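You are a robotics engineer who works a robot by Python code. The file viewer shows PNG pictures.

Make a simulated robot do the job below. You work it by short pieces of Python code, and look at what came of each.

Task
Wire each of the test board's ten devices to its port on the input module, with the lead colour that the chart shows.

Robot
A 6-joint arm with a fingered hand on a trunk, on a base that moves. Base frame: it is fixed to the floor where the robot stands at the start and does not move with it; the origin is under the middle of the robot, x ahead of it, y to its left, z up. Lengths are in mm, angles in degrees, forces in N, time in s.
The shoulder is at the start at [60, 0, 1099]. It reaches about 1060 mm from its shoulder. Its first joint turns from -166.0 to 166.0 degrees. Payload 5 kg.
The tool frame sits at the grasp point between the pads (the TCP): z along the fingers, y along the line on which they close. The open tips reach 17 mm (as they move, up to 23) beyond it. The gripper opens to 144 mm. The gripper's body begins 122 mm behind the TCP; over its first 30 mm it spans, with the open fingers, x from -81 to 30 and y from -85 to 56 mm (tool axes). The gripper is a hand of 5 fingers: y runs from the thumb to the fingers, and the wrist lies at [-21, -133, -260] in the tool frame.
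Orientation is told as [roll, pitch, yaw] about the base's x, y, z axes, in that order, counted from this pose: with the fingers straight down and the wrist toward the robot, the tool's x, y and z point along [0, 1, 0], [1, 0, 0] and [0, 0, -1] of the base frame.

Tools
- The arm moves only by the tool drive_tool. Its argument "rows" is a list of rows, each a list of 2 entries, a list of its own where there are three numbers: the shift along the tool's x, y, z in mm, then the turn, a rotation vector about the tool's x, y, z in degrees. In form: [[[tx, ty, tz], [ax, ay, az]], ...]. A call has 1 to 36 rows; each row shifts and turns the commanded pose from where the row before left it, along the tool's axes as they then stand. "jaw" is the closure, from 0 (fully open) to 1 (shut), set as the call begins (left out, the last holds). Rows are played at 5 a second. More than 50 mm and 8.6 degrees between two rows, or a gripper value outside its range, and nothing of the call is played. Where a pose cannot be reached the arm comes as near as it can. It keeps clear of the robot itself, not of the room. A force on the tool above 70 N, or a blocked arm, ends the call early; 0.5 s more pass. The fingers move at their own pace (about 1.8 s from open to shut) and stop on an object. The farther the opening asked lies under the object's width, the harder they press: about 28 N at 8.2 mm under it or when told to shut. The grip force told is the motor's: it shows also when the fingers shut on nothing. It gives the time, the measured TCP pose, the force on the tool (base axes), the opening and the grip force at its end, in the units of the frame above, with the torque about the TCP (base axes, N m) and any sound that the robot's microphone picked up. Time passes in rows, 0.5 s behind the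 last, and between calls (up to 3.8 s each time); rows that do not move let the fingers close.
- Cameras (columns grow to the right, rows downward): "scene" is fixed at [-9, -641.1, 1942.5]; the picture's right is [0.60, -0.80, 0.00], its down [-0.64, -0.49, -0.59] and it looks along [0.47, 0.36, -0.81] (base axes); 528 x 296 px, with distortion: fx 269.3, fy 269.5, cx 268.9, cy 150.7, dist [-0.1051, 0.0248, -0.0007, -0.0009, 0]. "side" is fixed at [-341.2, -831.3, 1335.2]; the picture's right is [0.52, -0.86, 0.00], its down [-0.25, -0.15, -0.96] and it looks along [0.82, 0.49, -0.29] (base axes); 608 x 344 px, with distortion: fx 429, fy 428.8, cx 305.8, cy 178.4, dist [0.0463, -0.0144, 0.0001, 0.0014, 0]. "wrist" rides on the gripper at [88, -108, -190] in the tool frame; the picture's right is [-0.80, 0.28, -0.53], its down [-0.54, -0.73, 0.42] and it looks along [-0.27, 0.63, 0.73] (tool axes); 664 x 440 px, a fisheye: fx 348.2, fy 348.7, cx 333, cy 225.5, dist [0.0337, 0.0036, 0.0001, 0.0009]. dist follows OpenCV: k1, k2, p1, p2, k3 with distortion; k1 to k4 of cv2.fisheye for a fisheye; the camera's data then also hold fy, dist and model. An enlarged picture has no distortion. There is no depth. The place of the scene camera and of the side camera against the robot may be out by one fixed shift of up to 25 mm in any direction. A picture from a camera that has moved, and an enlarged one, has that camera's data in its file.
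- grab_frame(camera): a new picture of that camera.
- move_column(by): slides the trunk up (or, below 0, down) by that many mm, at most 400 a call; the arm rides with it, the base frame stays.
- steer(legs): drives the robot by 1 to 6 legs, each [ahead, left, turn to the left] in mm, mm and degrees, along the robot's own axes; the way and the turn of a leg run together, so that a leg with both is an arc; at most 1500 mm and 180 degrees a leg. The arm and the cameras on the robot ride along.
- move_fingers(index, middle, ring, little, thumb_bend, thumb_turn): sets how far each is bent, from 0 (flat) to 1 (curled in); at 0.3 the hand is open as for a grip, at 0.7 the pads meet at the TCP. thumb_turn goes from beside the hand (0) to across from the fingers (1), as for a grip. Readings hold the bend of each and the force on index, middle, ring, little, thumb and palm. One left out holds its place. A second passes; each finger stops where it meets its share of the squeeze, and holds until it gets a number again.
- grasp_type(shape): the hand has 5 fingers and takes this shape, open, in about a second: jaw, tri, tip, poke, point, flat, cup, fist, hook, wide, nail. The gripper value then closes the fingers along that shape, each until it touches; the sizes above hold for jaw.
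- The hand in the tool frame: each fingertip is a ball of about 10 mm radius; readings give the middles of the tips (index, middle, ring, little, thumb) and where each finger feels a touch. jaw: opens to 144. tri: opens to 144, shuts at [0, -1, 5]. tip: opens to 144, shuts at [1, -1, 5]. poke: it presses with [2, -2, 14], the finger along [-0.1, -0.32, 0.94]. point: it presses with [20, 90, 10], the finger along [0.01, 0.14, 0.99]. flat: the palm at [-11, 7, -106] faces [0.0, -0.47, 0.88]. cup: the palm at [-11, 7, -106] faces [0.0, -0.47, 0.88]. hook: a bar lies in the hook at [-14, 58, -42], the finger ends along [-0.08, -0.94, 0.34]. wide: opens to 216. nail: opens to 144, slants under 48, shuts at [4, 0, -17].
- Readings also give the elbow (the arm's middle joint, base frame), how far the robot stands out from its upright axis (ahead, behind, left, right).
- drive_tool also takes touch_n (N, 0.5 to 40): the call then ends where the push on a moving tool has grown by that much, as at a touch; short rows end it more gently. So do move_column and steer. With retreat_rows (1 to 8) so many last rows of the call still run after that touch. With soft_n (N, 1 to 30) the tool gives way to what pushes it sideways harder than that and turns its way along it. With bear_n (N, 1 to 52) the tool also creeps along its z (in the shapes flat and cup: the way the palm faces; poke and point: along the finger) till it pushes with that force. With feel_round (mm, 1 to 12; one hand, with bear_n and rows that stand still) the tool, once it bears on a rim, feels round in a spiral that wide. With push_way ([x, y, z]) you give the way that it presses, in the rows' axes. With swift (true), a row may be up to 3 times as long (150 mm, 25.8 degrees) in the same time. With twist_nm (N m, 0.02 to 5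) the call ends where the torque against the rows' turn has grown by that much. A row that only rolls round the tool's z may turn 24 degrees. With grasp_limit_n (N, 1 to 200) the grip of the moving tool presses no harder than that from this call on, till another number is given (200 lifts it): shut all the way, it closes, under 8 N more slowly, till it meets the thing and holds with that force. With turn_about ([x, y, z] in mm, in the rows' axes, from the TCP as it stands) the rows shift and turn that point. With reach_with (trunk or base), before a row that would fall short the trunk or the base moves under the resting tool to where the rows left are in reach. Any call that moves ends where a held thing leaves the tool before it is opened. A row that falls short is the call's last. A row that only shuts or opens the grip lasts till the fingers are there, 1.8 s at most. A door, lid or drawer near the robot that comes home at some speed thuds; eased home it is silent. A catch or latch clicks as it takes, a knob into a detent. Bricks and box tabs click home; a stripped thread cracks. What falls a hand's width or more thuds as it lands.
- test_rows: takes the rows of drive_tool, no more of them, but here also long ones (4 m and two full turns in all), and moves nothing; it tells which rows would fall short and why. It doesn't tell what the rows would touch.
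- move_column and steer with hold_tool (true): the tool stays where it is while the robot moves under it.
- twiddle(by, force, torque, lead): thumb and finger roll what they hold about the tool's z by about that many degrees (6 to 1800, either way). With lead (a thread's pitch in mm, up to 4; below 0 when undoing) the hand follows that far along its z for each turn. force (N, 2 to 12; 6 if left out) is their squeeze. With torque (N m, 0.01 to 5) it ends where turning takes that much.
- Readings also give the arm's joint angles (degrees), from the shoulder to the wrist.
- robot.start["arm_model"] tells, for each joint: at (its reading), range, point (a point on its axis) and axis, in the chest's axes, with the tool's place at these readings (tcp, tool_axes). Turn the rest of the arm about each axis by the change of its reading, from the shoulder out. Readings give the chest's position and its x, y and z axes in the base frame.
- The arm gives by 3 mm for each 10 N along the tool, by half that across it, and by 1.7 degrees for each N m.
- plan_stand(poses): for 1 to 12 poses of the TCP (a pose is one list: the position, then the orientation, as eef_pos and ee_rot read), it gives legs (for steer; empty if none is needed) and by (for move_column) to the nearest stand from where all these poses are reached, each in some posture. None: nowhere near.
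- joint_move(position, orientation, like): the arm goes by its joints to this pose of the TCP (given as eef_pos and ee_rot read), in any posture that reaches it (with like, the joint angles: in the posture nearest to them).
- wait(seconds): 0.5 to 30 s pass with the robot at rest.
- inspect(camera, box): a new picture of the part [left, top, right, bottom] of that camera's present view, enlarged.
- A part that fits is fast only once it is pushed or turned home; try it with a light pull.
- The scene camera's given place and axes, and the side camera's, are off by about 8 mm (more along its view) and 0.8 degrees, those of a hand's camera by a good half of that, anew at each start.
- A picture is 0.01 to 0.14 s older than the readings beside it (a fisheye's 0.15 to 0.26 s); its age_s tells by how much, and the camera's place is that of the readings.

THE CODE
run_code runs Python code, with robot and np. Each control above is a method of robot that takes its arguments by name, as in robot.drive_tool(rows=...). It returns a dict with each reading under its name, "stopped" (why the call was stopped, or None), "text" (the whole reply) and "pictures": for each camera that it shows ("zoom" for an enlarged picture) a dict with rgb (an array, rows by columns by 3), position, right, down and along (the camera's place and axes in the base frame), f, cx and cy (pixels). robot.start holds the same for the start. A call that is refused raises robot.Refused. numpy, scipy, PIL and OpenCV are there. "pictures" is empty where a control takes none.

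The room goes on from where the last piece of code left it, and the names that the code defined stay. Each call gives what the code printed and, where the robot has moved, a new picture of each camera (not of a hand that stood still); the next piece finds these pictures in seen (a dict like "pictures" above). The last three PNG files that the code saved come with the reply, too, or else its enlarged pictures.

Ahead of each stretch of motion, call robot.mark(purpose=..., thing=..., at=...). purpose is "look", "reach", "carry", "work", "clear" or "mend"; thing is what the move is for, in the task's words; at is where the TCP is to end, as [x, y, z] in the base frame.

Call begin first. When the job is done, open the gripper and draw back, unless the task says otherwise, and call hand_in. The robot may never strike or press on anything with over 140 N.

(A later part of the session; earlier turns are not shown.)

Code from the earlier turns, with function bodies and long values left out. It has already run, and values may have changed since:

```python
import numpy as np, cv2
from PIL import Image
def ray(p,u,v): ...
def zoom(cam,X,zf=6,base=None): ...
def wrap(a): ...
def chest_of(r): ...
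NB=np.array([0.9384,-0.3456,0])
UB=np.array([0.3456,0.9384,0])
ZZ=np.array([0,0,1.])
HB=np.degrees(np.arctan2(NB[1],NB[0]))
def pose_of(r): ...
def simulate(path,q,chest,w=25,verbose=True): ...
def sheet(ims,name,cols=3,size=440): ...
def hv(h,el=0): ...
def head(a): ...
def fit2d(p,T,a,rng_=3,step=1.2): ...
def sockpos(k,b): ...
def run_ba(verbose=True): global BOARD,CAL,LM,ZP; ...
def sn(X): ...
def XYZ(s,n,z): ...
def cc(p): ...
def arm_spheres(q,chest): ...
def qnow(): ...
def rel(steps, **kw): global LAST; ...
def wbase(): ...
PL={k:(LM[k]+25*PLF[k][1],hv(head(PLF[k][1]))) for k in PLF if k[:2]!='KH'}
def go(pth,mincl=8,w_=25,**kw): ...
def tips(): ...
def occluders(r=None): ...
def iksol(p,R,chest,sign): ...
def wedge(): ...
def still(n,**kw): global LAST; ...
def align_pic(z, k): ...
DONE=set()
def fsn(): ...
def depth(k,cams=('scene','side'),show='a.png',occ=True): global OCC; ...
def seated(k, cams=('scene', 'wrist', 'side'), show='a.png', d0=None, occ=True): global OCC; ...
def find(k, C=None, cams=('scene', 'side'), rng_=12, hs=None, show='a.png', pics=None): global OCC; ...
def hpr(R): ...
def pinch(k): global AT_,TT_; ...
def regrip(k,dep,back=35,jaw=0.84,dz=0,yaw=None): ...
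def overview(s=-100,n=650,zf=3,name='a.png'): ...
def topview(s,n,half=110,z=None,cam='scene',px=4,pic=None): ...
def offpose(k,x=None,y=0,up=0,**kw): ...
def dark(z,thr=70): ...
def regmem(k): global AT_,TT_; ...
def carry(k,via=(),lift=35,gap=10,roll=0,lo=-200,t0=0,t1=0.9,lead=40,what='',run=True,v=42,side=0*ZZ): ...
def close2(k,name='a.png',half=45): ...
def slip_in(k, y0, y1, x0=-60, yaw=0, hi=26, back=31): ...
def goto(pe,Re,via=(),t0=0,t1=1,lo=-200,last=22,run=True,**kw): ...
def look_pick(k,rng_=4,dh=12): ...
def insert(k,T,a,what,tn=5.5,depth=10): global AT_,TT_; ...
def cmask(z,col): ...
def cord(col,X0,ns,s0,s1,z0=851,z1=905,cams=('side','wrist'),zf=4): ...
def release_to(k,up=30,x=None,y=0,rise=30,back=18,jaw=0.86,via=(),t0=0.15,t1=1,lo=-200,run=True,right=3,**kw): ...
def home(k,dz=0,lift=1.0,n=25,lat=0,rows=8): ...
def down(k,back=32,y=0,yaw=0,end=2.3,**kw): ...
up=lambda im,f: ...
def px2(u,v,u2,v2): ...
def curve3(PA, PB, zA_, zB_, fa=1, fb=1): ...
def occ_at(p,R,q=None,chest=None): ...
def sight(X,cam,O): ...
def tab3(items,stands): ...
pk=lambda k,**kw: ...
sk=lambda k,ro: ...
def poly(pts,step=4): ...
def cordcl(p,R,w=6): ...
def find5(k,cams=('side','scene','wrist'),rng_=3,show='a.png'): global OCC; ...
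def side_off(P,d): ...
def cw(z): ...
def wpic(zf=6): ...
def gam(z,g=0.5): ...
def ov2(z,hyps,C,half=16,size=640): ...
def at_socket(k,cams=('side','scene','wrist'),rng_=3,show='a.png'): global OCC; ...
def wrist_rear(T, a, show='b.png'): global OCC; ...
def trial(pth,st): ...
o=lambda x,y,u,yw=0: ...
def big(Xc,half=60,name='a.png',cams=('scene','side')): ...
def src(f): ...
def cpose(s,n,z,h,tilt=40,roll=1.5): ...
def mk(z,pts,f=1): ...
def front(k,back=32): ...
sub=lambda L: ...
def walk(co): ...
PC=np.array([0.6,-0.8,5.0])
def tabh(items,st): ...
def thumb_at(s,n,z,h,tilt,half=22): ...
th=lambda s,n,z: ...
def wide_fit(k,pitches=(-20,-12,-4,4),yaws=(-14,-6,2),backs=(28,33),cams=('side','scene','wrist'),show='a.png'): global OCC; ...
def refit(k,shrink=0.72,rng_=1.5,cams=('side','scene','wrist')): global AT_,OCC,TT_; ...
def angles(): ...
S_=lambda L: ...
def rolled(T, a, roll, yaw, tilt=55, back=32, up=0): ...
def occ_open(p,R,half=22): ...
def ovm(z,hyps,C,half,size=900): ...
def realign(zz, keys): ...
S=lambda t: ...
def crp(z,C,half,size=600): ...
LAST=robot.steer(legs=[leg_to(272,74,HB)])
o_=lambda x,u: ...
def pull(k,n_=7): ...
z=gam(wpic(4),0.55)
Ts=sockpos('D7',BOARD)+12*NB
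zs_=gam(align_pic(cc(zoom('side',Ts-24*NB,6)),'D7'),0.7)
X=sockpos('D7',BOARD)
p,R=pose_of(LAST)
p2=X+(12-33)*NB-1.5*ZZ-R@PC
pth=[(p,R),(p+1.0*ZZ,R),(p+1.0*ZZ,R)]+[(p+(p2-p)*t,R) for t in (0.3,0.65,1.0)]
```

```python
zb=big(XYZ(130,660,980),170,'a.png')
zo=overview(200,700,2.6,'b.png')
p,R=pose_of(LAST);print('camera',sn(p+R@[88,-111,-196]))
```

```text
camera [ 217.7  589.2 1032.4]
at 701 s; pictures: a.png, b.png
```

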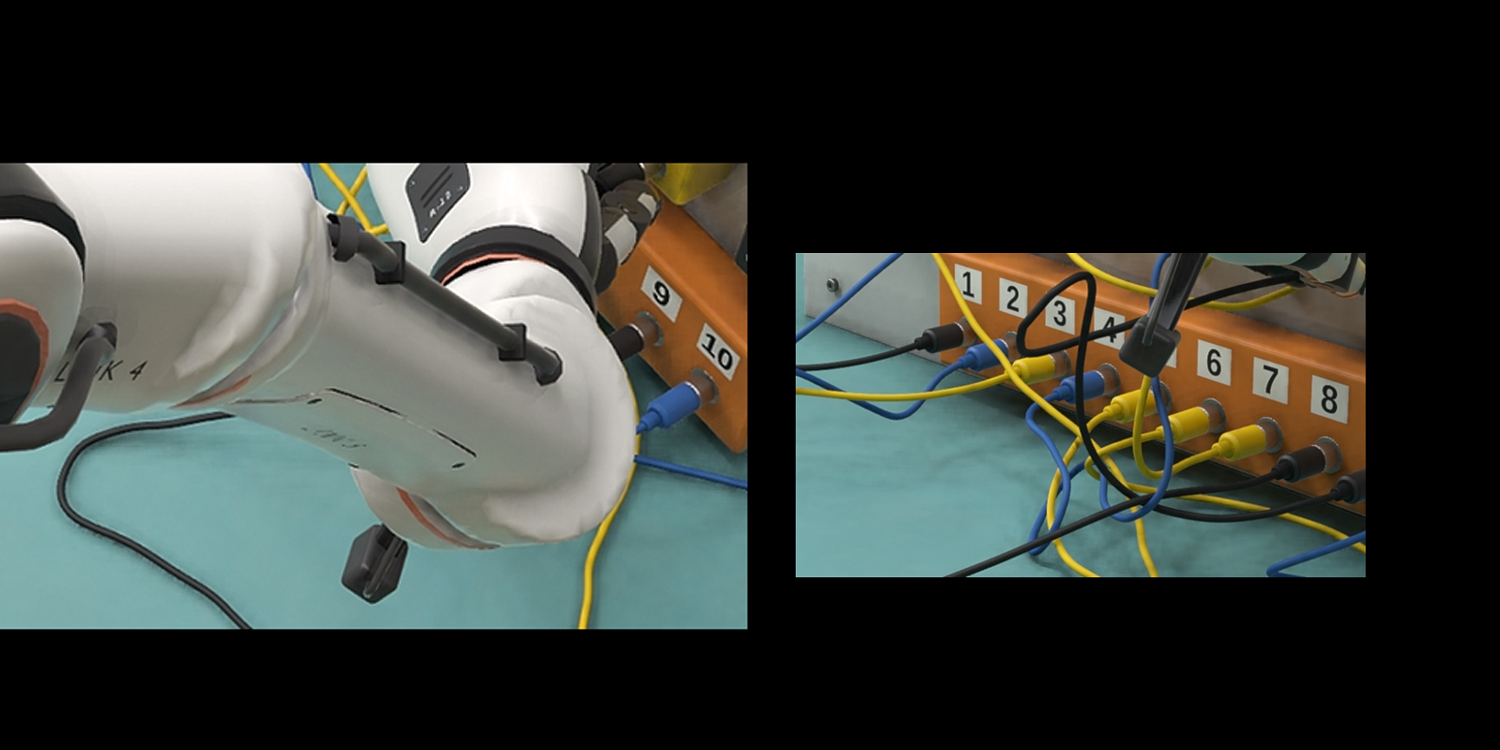

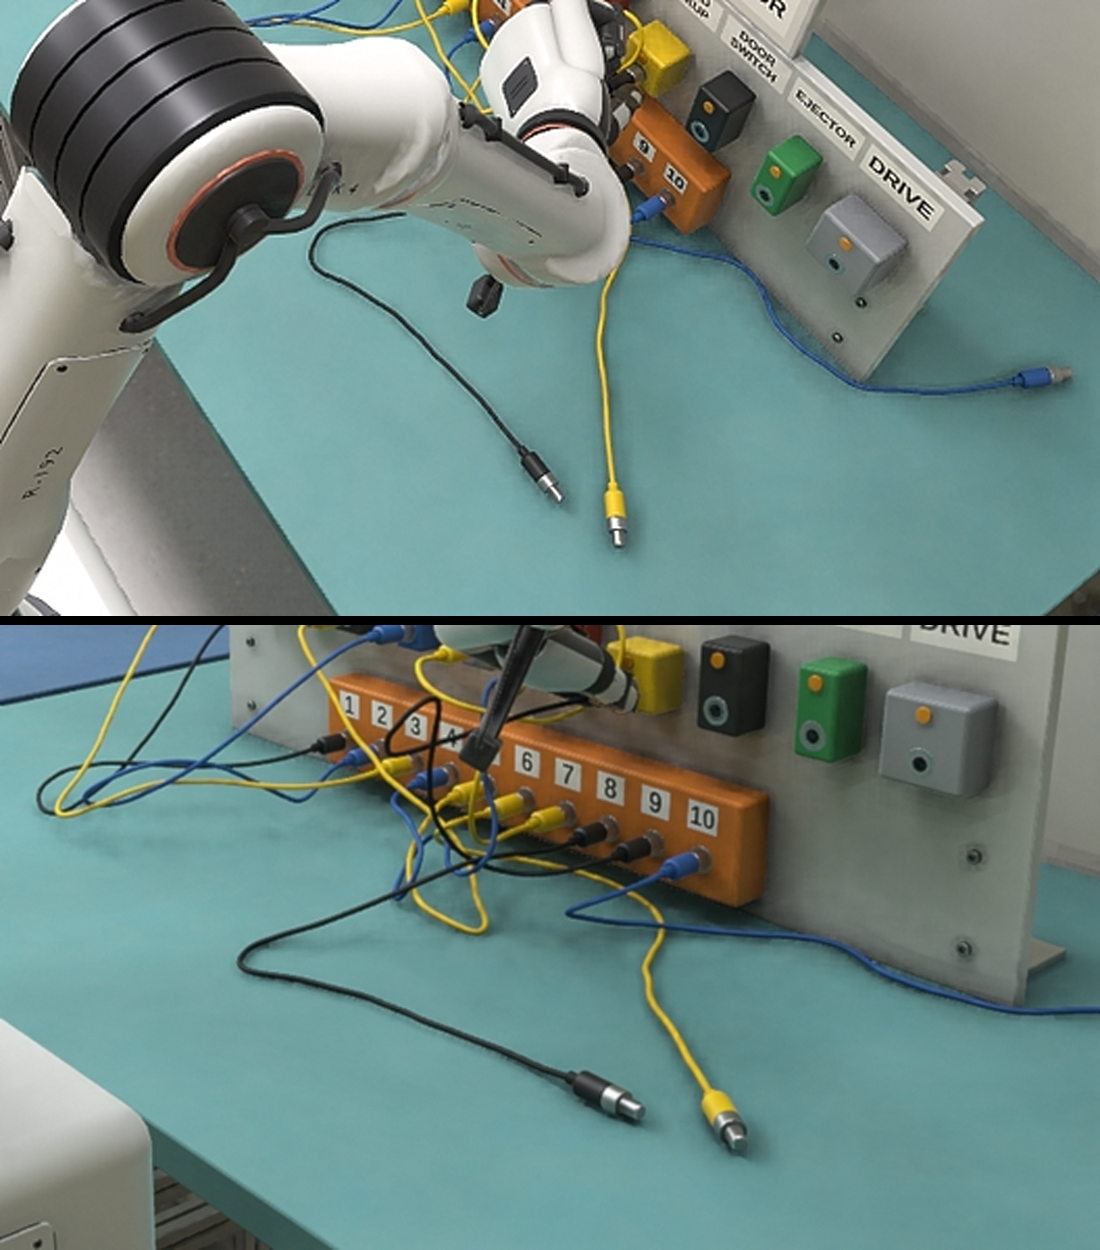

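```python
wb=wbase()
zS=cc(zoom('side',XYZ(120,660,970),4.5))
Image.fromarray(gam(zS,0.7)['rgb']).resize((1216,688)).save('a.png')
Image.fromarray(gam(wb,0.6)['rgb']).resize((1328,880)).save('b.png')
print(zS['rgb'].shape,wb['rgb'].shape,wb.keys());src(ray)
```

```text
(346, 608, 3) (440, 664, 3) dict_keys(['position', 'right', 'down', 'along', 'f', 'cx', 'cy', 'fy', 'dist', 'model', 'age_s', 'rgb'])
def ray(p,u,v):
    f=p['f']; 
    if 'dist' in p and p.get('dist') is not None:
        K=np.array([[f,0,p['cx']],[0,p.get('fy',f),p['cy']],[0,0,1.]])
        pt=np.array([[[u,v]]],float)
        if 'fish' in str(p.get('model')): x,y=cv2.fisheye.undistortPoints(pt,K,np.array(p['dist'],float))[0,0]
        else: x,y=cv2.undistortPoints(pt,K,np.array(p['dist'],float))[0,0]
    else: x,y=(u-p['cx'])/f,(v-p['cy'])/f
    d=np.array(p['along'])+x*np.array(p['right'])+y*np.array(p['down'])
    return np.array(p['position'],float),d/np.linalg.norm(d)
at 701 s; pictures: a.png, b.png
```

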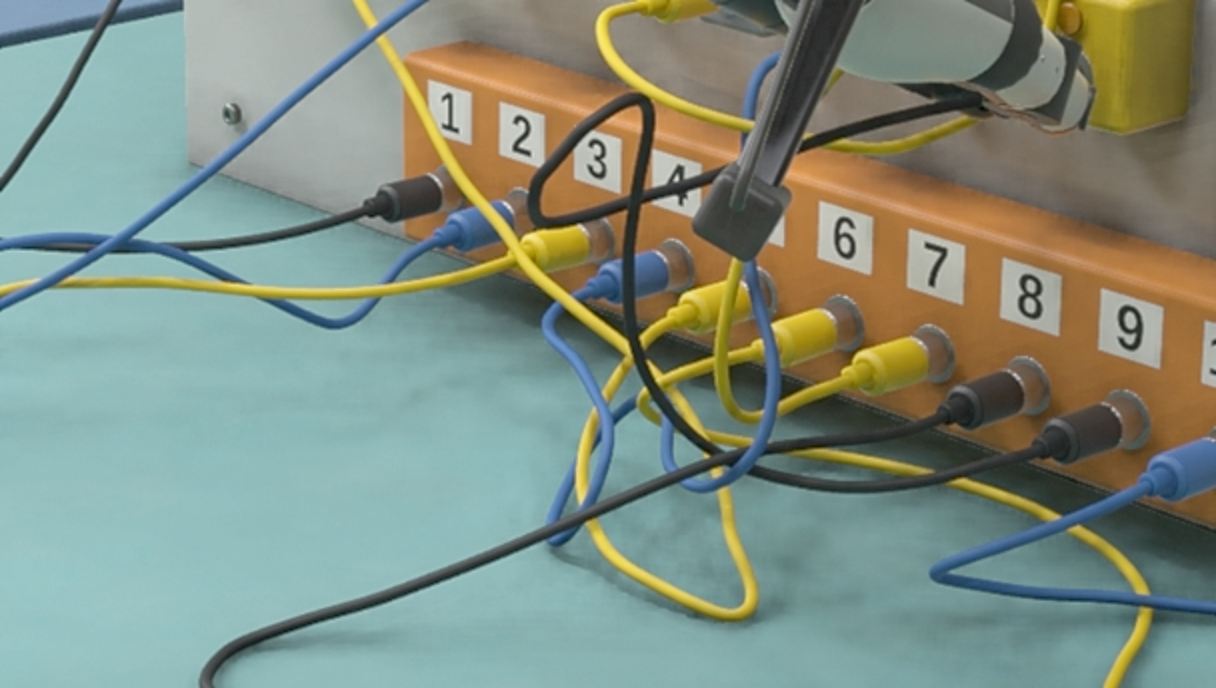

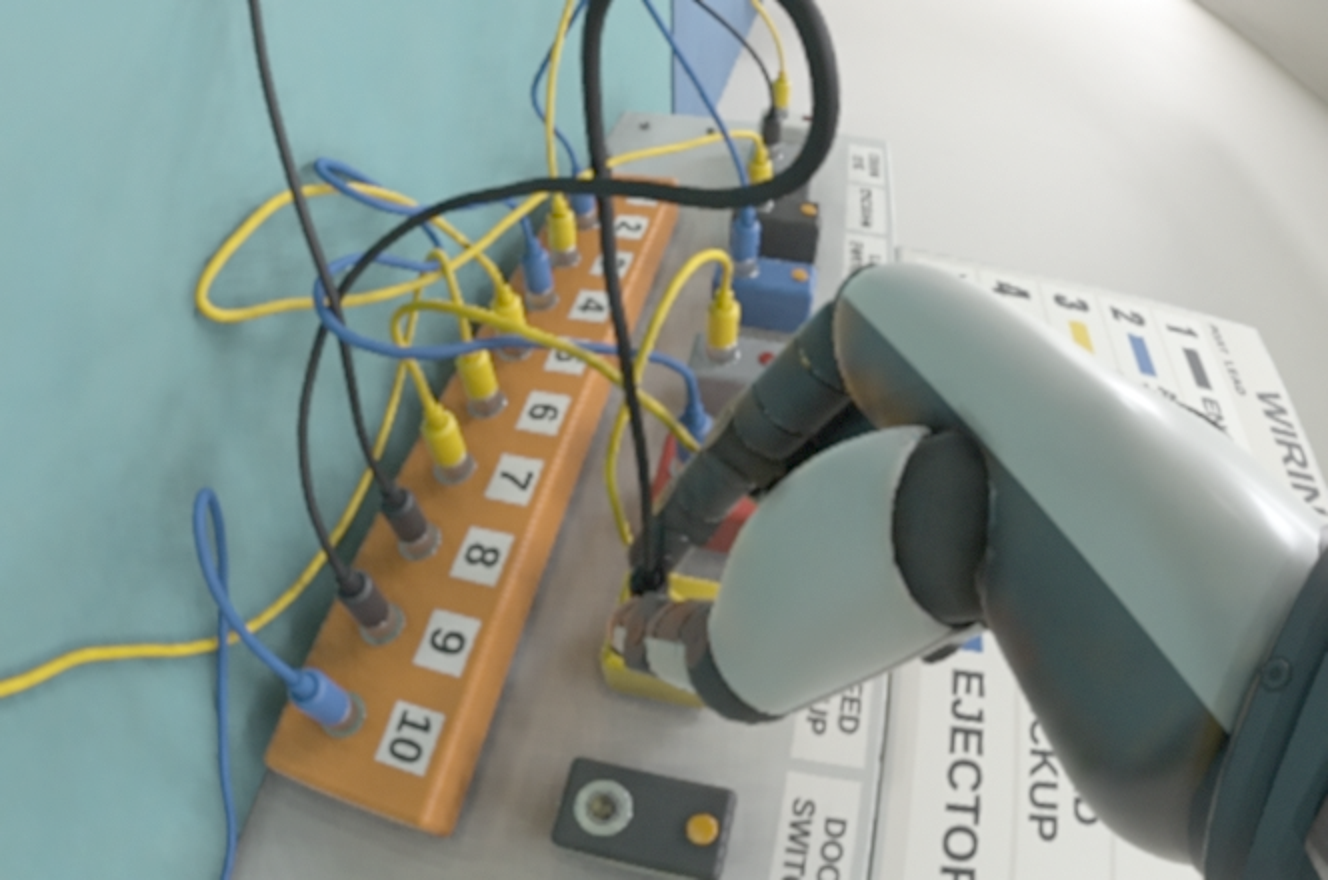

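```python
wc=cw(wb) if False else wb
print('from D7');curve3([(645,520),(632,420),(615,300),(598,170),(592,50)],[(980,100),(900,116),(810,143),(700,180),(620,205),(560,220),(535,212),(533,190)],wc,zS,2,2)
print('top');curve3([(800,10),(825,70),(818,150),(770,190),(700,195)],[(533,195),(548,165),(585,128),(625,102),(645,103),(648,130),(640,175)],wc,zS,2,2)
print('down');curve3([(700,195),(600,186),(500,192),(420,220),(360,265),(320,340),(302,430),(315,520)],[(648,120),(640,175),(630,250),(630,320),(650,380),(690,430),(750,470),(830,486),(920,480),(1040,452)],wc,zS,2,2)
ims=[]
for k in ('BRa','YXb','KBa'):
    h=wrap(head(PL[k][1])-HB);ims+=find(k,rng_=12 if k=='BRa' else 4,hs=np.arange(h-24,h+25,6) if k=='BRa' else np.arange(h-8,h+9,4),show=None)
sheet(ims,'a.png',6,300)
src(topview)
```

```text
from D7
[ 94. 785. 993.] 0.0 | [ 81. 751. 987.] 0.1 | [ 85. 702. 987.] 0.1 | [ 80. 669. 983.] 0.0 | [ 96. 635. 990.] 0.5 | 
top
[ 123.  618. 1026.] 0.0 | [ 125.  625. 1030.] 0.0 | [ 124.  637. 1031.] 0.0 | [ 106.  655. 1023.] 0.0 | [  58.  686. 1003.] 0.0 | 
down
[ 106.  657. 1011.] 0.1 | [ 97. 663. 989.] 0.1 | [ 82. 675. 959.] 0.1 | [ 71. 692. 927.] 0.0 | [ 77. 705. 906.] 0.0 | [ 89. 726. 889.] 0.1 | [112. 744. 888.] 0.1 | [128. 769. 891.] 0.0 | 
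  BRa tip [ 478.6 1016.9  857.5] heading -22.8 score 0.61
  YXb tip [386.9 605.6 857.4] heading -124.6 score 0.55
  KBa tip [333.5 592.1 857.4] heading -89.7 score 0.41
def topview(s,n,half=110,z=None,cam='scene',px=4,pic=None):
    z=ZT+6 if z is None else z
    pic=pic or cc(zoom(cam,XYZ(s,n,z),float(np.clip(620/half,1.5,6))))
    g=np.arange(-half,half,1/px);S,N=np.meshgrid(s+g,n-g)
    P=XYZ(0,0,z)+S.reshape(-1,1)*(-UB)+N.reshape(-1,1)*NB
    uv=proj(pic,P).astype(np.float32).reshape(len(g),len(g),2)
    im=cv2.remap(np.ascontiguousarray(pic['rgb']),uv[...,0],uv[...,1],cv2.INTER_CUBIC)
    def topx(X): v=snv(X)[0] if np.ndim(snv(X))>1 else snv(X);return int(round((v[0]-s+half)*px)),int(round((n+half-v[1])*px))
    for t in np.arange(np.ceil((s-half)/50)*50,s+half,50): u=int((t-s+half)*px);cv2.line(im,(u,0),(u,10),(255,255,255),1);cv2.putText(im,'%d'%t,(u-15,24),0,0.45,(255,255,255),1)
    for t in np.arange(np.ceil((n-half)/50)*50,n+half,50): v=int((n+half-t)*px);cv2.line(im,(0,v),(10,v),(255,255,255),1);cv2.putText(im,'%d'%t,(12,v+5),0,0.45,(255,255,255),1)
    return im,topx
at 701 s; pictures: a.png
```

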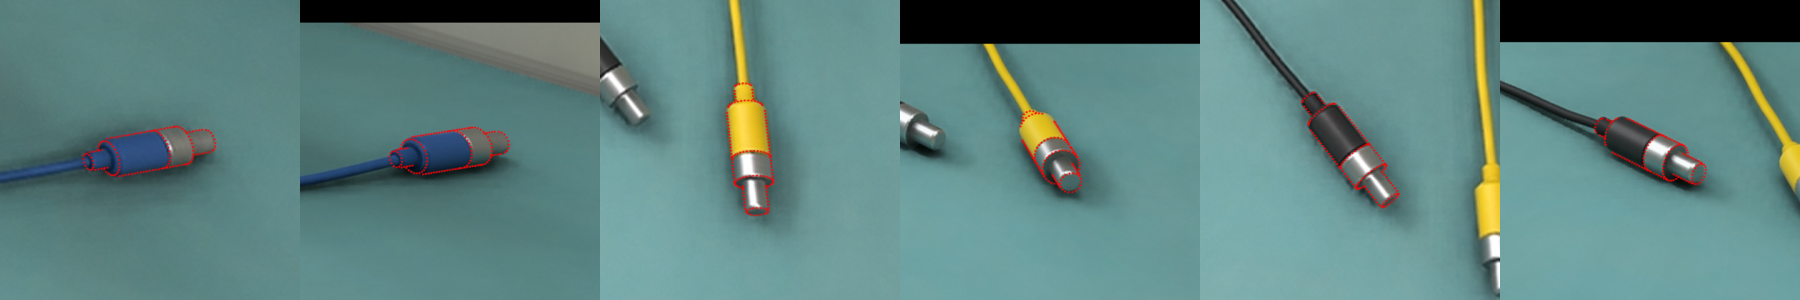

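```python
CORDS={}
CORDS['KA']=poly([(111,789,1000),(104,750,994),(95,700,989),(92,669,986),(98,635,990),(110,615,1005),(123,618,1026),(124,637,1031),(106,657,1011),(97,663,989),(82,675,959),(71,692,927),(77,705,906),(89,726,889),(112,744,888),(140,789,895)])
CORDS['KB']=poly([(280,591,855),(150,560,852),(60,540,852),(38,552,852),(27,580,853),(49,627,870),(66,654,884),(80,715,905),(100,789,895)])
CORDS['KBa']=poly([(333,592,857.4),(285,591.5,857.4)])
def hand_all(p,R,half=21,q=None):
    C,rr,Ct=occ_open(p,R,half)
    B=np.array([np.array([88,-111,-196])*t+np.array([20,-125,-245])*(1-t) for t in np.linspace(0,1,8)]);C=np.vstack([C,B@R.T+p]);rr=np.r_[rr,[10]*7,22]
    if q is not None:
        A,ra=arm_spheres(q,chest_of(LAST));C=np.vstack([C,A]);rr=np.r_[rr,ra]
    return C,rr
def ccl(p,R,q=None,keys=None,half=21):
    C,rr=hand_all(p,R,half,q);out={}
    for k in keys or CORDS:
        d=np.linalg.norm(C[:,None]-CORDS[k][None],axis=2)-rr[:,None]-2;out[k]=round(float(d.min()))
    return out
ch=chest_of(LAST)
for yw in (0,10,16,20,24):
    p_,R_=offpose('YXb',-32,0,2,yaw=yw);q=iksol(p_,R_,ch,-1);print(yw,q.round(),ccl(p_,R_,q))
kw=dict(up=26,x=-32,yaw=20,jaw=0.85,via=[XYZ(230,775,1035),XYZ(350,720,1000),XYZ(385,660,940)],t0=0.2,t1=0.95)
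pth=release_to('YXb',run=False,**kw);inf=simulate(pth,qnow(),ch,12,False)
for (P_,R_),q in list(zip(pth,inf['Q']))[2::2]: print(sn(P_).round(),round(hpr(R_)[0]),q.round(),ccl(P_,R_,q))
```

```text
0 [-18.  50. 103. 135. -84. -70.] {'KA': -44, 'KB': 27, 'KBa': 7}
10 [-19.  46. 111. 123. -78. -68.] {'KA': -19, 'KB': 23, 'KBa': 4}
16 [-20.  44. 116. 116. -75. -66.] {'KA': 6, 'KB': 23, 'KBa': 3}
20 [-20.  43. 119. 111. -74. -65.] {'KA': 22, 'KB': 23, 'KBa': 2}
24 [-20.  42. 122. 105. -72. -63.] {'KA': 37, 'KB': 23, 'KBa': 2}
rows 22 ik True q end [-19.8  39.6 120.6 111.8 -73.6 -67.5] limit margin 10 (J3) min|J5| 41 max step 16 clear 38 devices #6
[ 113.  799. 1007.] -2 [ -3.  26. 120. -45. -49. -20.] {'KA': 13, 'KB': 100, 'KBa': 168}
[ 118.  787. 1026.] -2 [ -3.  22. 122. -47. -48. -18.] {'KA': 16, 'KB': 116, 'KBa': 185}
[ 176.  779. 1034.] -4 [  4.  20. 124. -52. -52. -15.] {'KA': 39, 'KB': 135, 'KBa': 185}
[ 236.  771. 1032.] -16 [  6.  16. 129. -40. -46. -24.] {'KA': 72, 'KB': 160, 'KBa': 189}
[ 275.  754. 1022.] -31 [  3.  14. 135. -13. -42. -41.] {'KA': 83, 'KB': 173, 'KBa': 188}
[ 315.  736. 1010.] -46 [ -1.  14. 137.  17. -42. -58.] {'KA': 100, 'KB': 178, 'KBa': 177}
[350. 716. 995.] -62 [ -5.  17. 136.  46. -48. -69.] {'KA': 115, 'KB': 162, 'KBa': 156}
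[369. 688. 968.] -77 [-11.  23. 133.  72. -57. -72.] {'KA': 88, 'KB': 131, 'KBa': 121}
[380. 660. 939.] -92 [-14.  30. 128.  93. -65. -72.] {'KA': 64, 'KB': 100, 'KBa': 87}
[361. 631. 904.] -103 [-19.  37. 122. 110. -73. -69.] {'KA': 29, 'KB': 61, 'KBa': 40}
[357. 625. 888.] -105 [-20.  40. 121. 112. -74. -68.] {'KA': 23, 'KB': 45, 'KBa': 23}
at 701 s; pictures: none, as the robot has not moved
```

```python
release_to('YXb',**kw);tips()
T0,a0=PL['YXb'];OCC=occluders()
z=gam(wpic(3.5),0.6);T1,uv,s_,x=fit2d(z,T0,a0,5,1.0);print(sn(T1)-sn(T0),s_)
Image.fromarray(ovm(z,[(T0,a0,(255,0,0)),(T1,a0,(0,255,0))],T0-40*a0+10*ZZ,50,800)).save('a.png')
zo=overview(120,750,3,'b.png')
```

```text
rows 22 ik True q end [-19.8  39.6 120.6 111.8 -73.6 -67.5] limit margin 10 (J3) min|J5| 41 max step 16 clear 38 devices #6
t 705.5 stopped None | sn [356.4 626.  887.6] rpy [-55.3, -1.5, -34.1] | F [0.4, 1.0, -0.5] M [-0.01, 0.02, -0.01] | w 23.0 grip 0.1 ff [0.0, 0.0, 0.0, 0.0, 0.1, 0.0] | q [-19.6  39.9 120.3 111.5 -73.7 -67.6]
   err [-0.2  0.8 -0.8] 0.38
   tips [ 0.6 21.   5.6] [  0.1 -23.3   3.3] height [34.6 35.2]
[-0.6  2.3 -0.4] 0.6494834988133742
at 706 s; pictures: scene, wrist, side, a.png, b.png
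```

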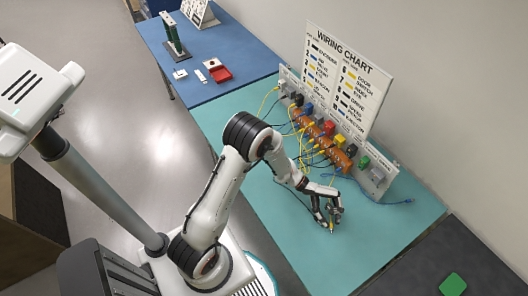

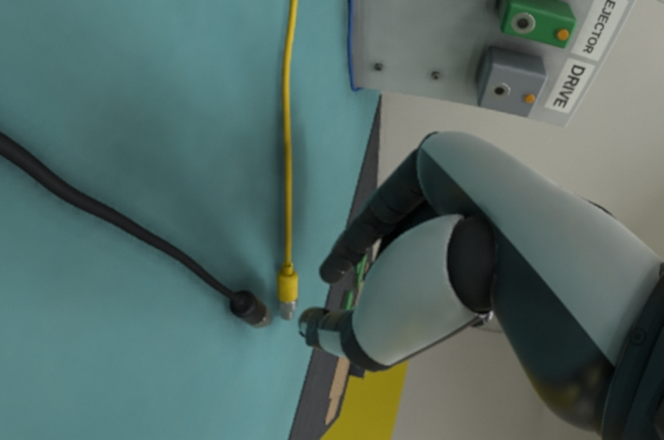

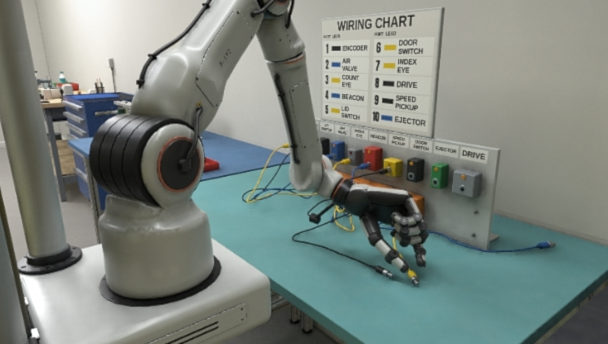

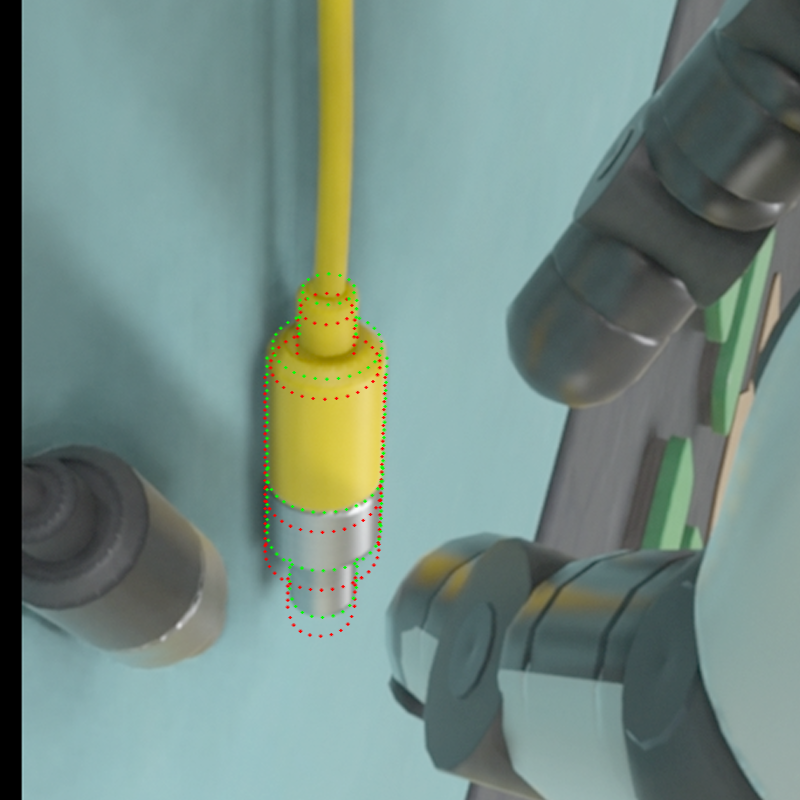

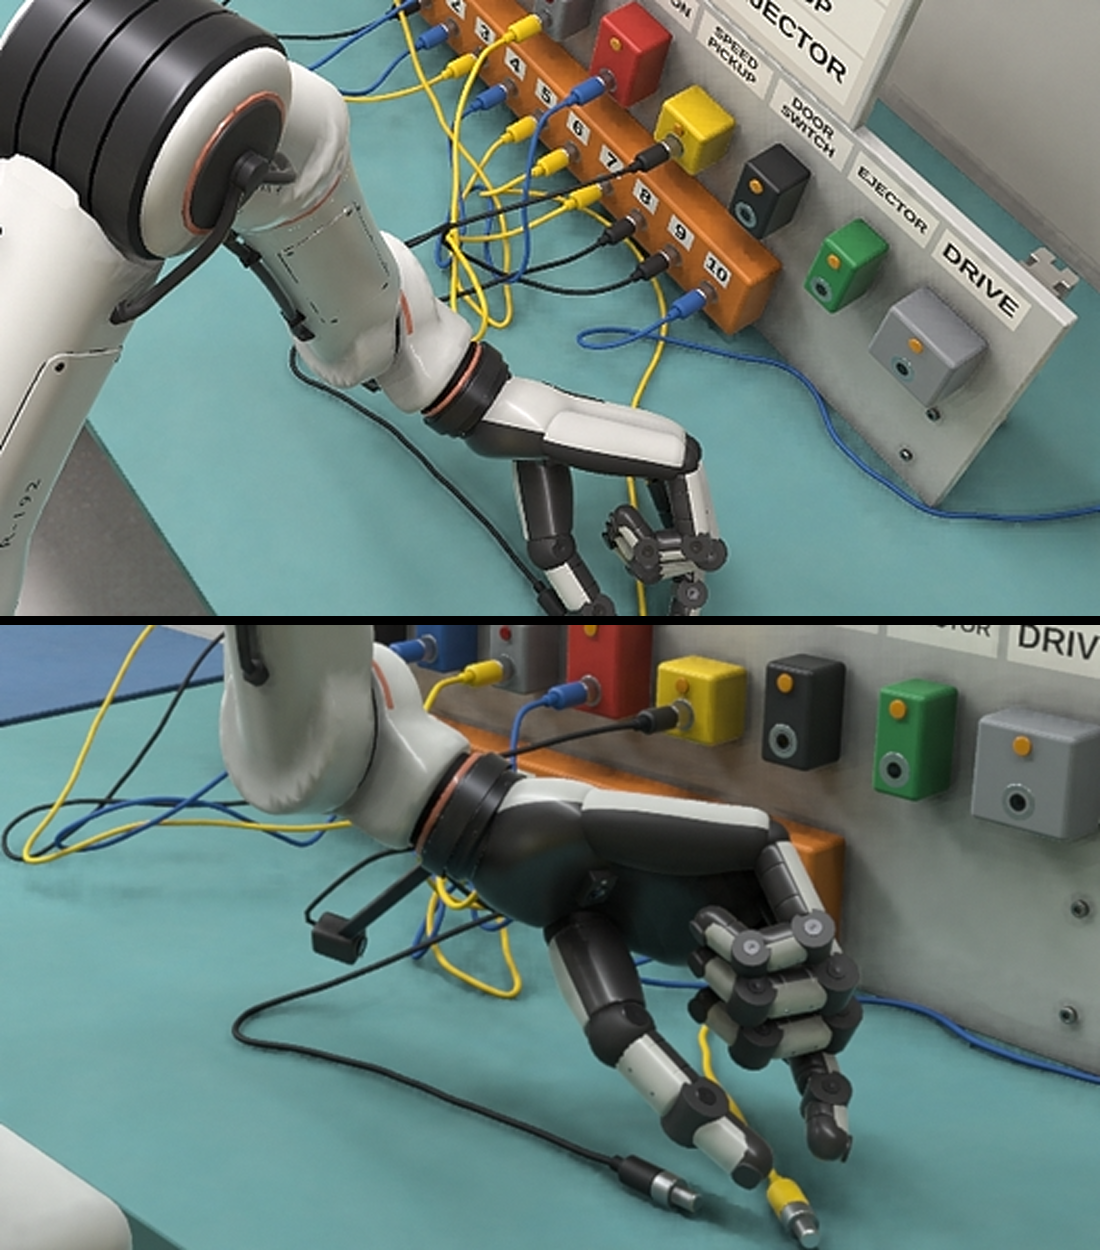

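```python
k='YXb';PL[k]=(T0+1.8*NB+0.4*UB,a0)
down(k,32,y=-0.5,yaw=20)
print(pinch(k));print(angles())
ims=find(k,rng_=3,hs=np.arange(-128,-99,4),show=None);z=gam(wpic(4),0.6)
sheet(ims+[ovm(z,[(PL[k][0],PL[k][1],(255,0,0))],PL[k][0]-32*PL[k][1],32,420)],'a.png',3,420)
```

```text
rows 6 ik True q end [-19.5  43.6 118.7 110.4 -73.4 -65.2] limit margin 27 (J3) min|J5| 73 max step 1 clear 27 table #25
t 707.0 stopped None | sn [355.7 627.6 866.4] rpy [-54.8, -1.6, -34.1] | F [0.0, 0.2, -0.3] M [0.01, -0.02, 0.0] | w 23.0 grip 0.1 ff [0.0, 0.0, 0.0, 0.0, 0.1, 0.1] | q [-19.5  43.1 119.1 110.2 -73.3 -65.2]
   err [-0.7  0.2  1.7] 0.34
   tips [ 0.6 21.   5.6] [  0.1 -23.3   3.3] height [13.4 13.9]
t 709.6 stopped None | sn [355.7 626.8 864.5] rpy [-55.0, -1.4, -34.6] | F [0.5, -0.3, 8.2] M [-0.06, 0.0, -0.05] | w 10.8 grip 4.3 ff [7.6, 0.0, 0.0, 0.1, 5.1, 0.0] | q [-19.5  43.6 118.4 110.9 -73.4 -65.7]
   touch [[4.0, 9.4, 7.5], None, None, None, [-0.7, -8.9, 7.1]]
   tips [ 1.  14.3  5.9] [ -0.6 -17.5   4.2] height [10.8 12.3]
   touch-tip [ 3.  -4.9  1.6] [-0.1  8.6  2.9] tips apart 31.9
True
[34.6, 10.4]
  YXb tip [388.6 606.7 857.4] heading -119.6 score 0.51
at 710 s; pictures: scene, wrist, side, a.png
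```

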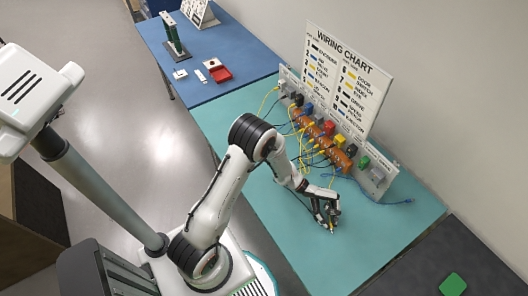

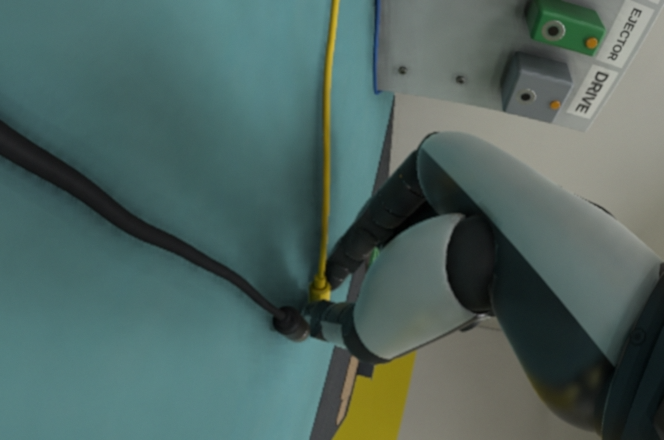

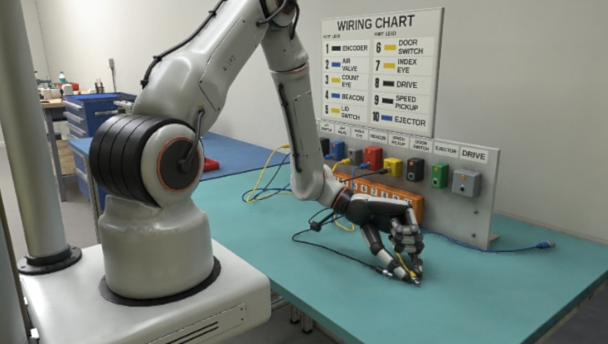

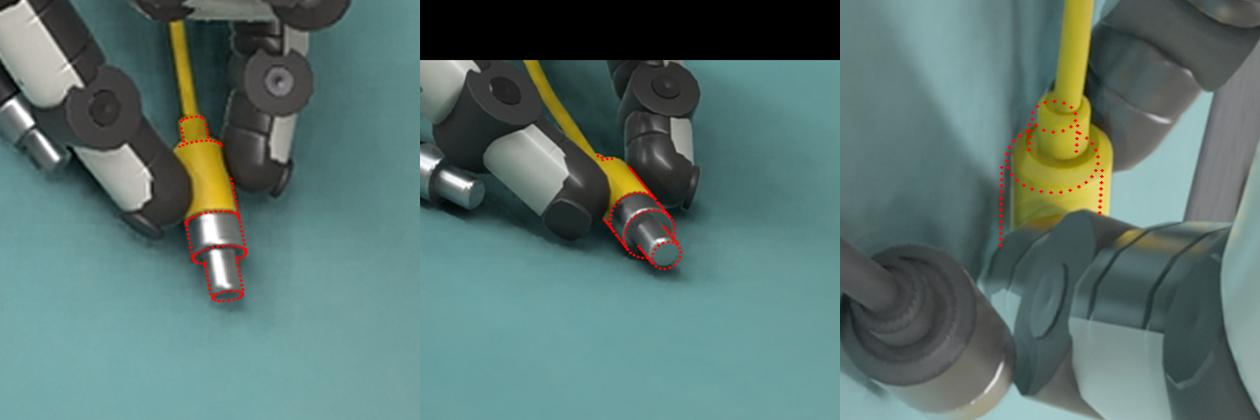

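```python
T_,a_=PL[k];P_=T_-33*a_;a_=hv(HB-113);PL[k]=(P_+33*a_+1.0*ZZ,a_);regmem(k)
kw=dict(via=[XYZ(372,690,945),XYZ(335,735,985),XYZ(245,745,1005)],roll=-6,lift=35,gap=12,lead=32,t0=0.02,t1=0.88)
pth=carry('D8',run=False,**kw);inf=simulate(pth,qnow(),ch,12,False)
print([ (round(hpr(R_)[0]),ccl(P_,R_,q,half=15)['KA']) for (P_,R_),q in list(zip(pth,inf['Q']))[1::2]])
assert min(ccl(P_,R_,q,half=15)['KA'] for (P_,R_),q in zip(pth,inf['Q']))>5
carry('D8',what='yellow lead of port 6, plug for DOOR SWITCH',**kw);print(angles())
T,a=at_socket('D8',rng_=4)
```

```text
in hand [-16.8  -7.4  34.4] [-0.6 -0.1  0.8]
rows 22 ik True q end [  6.4  24.4 116.7 -72.7 -51.4 -10.3] limit margin 11 (J3) min|J5| 38 max step 16 clear 23 table #25
[(-105, 19), (-104, 20), (-94, 49), (-79, 91), (-64, 118), (-48, 112), (-33, 99), (-18, 74), (-3, 57), (8, 29), (8, 34)]
rows 22 ik True q end [  6.4  24.4 116.7 -72.7 -51.4 -10.3] limit margin 11 (J3) min|J5| 38 max step 16 clear 23 table #25
t 714.4 stopped None | sn [ 182.4  781.4 1009. ] rpy [-54.1, 5.7, 78.5] | F [1.0, -0.2, 0.2] M [0.05, -0.01, 0.02] | w 8.2 grip 13.9 ff [11.8, 0.0, 0.0, 0.0, 11.8, 0.1] | q [  6.6  23.9 116.8 -72.8 -51.9  -9.7]
   err [-0.   0.3  3.2] 0.29
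   touch [[3.4, 6.3, 4.8], None, None, None, [0.8, -8.1, 7.0]]
   touch-tip [ 2.6 -6.3 -0.7] [-1.1  8.2  3. ] tips apart 29.0
[15.1, 6.0]
   sockets side [('D8', [0.1, 0.0], 0.5), ('D9', [0.1, -0.1], 0.81)]
   sockets scene [('D8', [-0.4, -0.1], 0.49), ('D9', [-0.2, -0.1], 0.73)]
   in hand: tip [-12.8  -5.7  32.7] tilt 57.4 yaw -6.5 pinch 31.4 behind tip, axis off pinch [ 2.7 -0.3  1.7] [0.4, 0.88, 0.79] [65, 15, 70]
   tip minus socket (s,n,z) [ -1.  -15.6   0.8] axis: right -1.4 up -2.6 deg
at 714 s; pictures: scene, wrist, side, a.png
```

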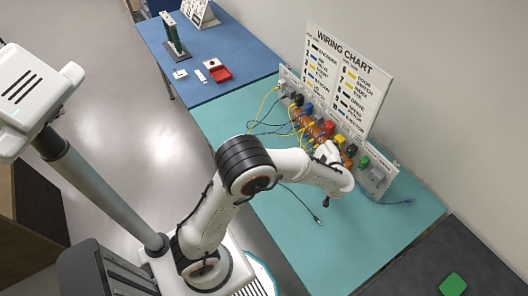

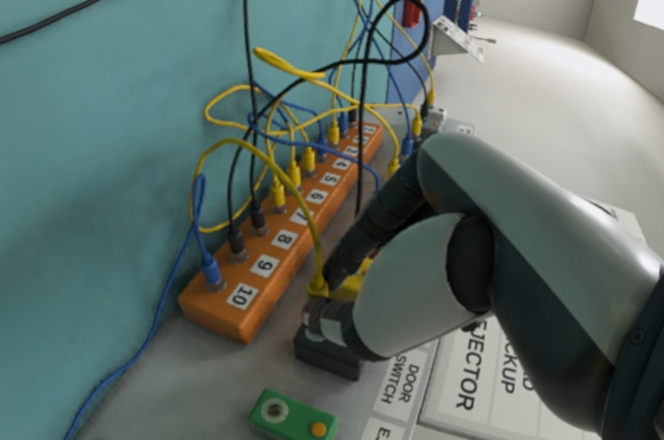

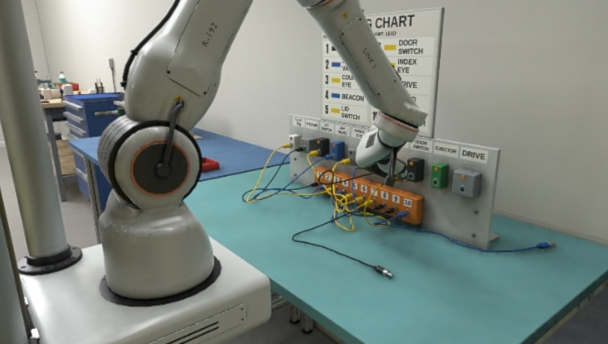

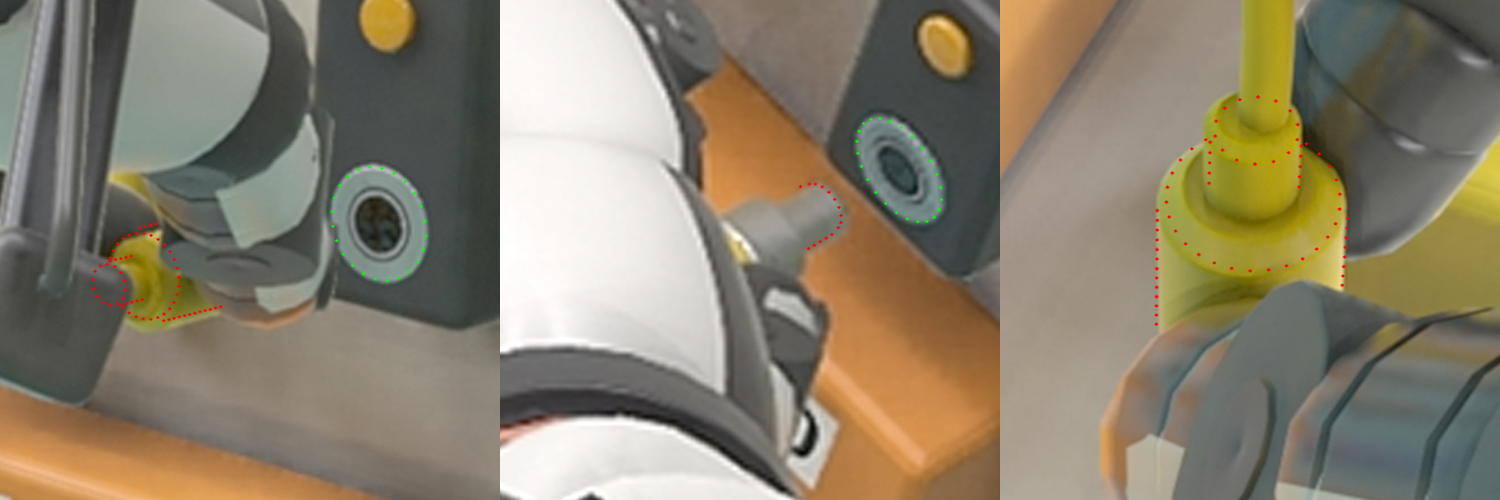

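```python
T,a=refit('D8',shrink=0.75)
```

```text
sockets side [('D8', [0.1, 0.0], 0.5), ('D9', [0.1, -0.1], 0.8)]
   sockets scene [('D8', [-0.3, -0.0], 0.49), ('D9', [-0.2, -0.0], 0.73)]
   tip minus socket [ -0.9 -14.3   0. ] yaw -2.2 pitch -2.1 [0.41, 0.65, 0.63] [86, 50, 86]
at 714 s; pictures: a.png
```

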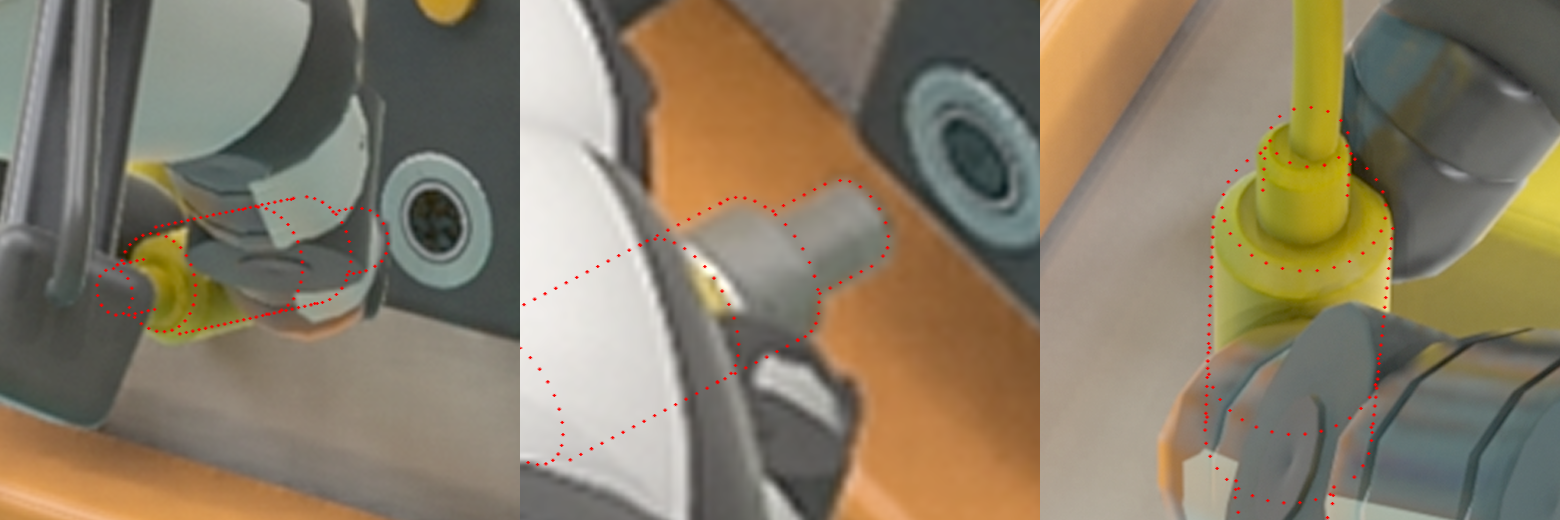

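```python
X=sockpos('D8',BOARD);T=X+XYZ(-1.1,-14.4,-0.1)-XYZ(0,0,0);a=hv(HB,-1.5)
insert('D8',T,a,'yellow lead into DOOR SWITCH',tn=6.5);print(angles())
wrist_rear(X+6*NB,NB)
```

```text
rows 12 ik True q end [  6.4  26.9 113.1 -71.7 -51.9 -11. ] limit margin 30 (J3) min|J5| 52 max step 1 clear 40 devices #7
t 717.1 stopped None | sn [ 183.4  803.1 1008. ] rpy [-55.2, 5.9, 78.5] | F [-4.5, 2.7, 0.1] M [0.01, 0.06, 0.02] | w 8.5 grip 14.0 ff [12.9, 0.0, 0.0, 0.0, 12.5, 0.1] | q [  6.5  26.5 113.4 -72.4 -52.  -10.2]
   err [-0.1 -2.  -0.2] 0.41
   touch [[3.0, 7.1, 6.3], None, None, None, [1.5, -7.2, 5.8]]
   tip by the readings [-0.1  7.4 -0.4]
   touch-tip [ 2.2 -5.5  0.8] [0.8 7.8 1.7] tips apart 27.6
   F [-1.  -5.1  0.1]
[22.4, 11.8]
   wrist: plug axis against pinch: right 0.0 up -4.1 (score 0.76; 0 is centred)
at 717 s; pictures: scene, wrist, side, a.png, b.png
```

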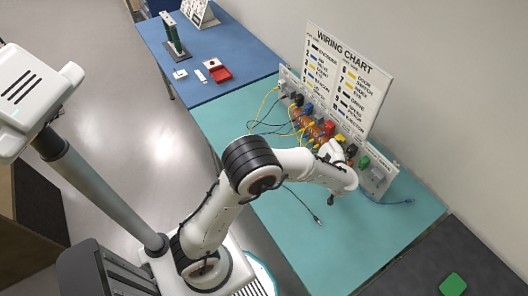

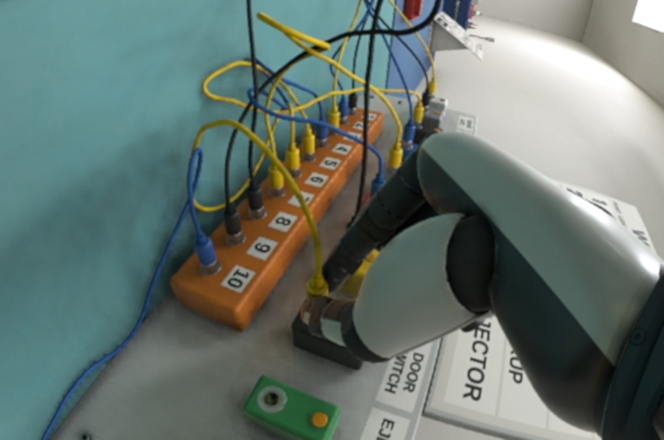

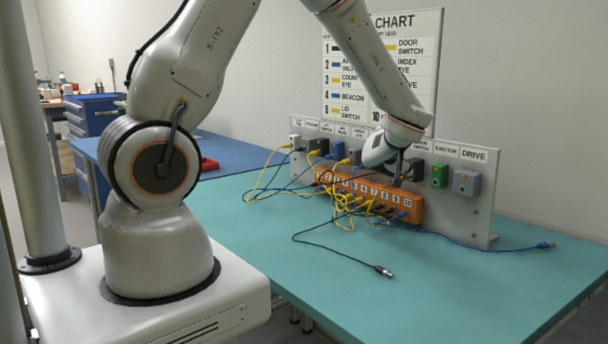

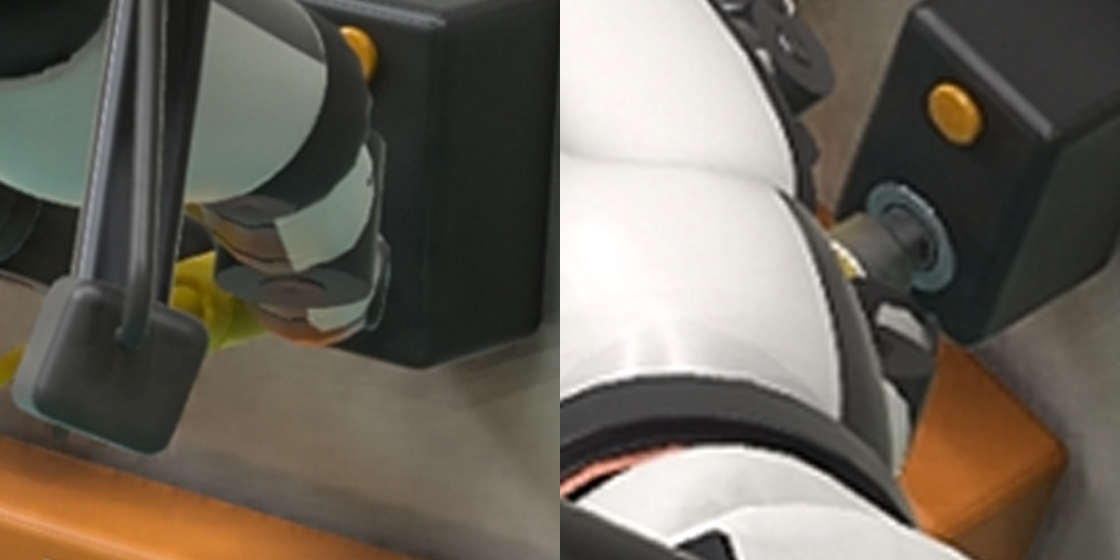

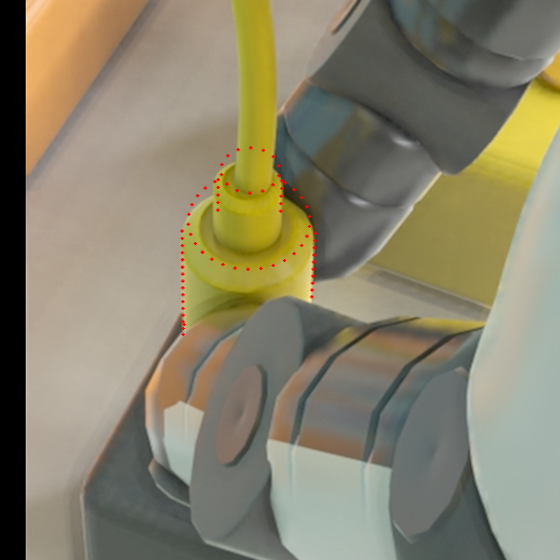

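```python
T=regrip('D8',6.5,back=34,jaw=0.86,dz=-1.5,yaw=3);wrist_rear(T,NB);close2('D8',half=35)
```

```text
shift [ 0.1 -5.4 -6.2] yaw -8.26862122165187
rows 4 ik True q end [  4.5  25.4 116.4 -65.6 -46.9 -15.3] limit margin 31 (J3) min|J5| 47 max step 3 clear 39 devices #7
t 718.5 stopped None | sn [ 183.9  799.1 1000.6] rpy [-55.6, 5.8, 72.8] | F [-0.1, -0.3, 0.6] M [0.0, -0.01, 0.01] | w 19.4 grip 0.1 ff [0.0, 0.0, 0.1, 0.1, 0.1, 0.0] | q [  4.6  25.3 117.1 -64.3 -47.2 -16.6]
   err [-0.1 -1.2 -1.1] 0.57
   tips [ 1.2 20.3  6.1] [ -0.2 -21.4   3.8] height [144.3 150.9]
   wrist: plug axis against pinch: right -0.3 up 0.9 (score 0.77; 0 is centred)
at 718 s; pictures: scene, wrist, side, b.png, a.png
```

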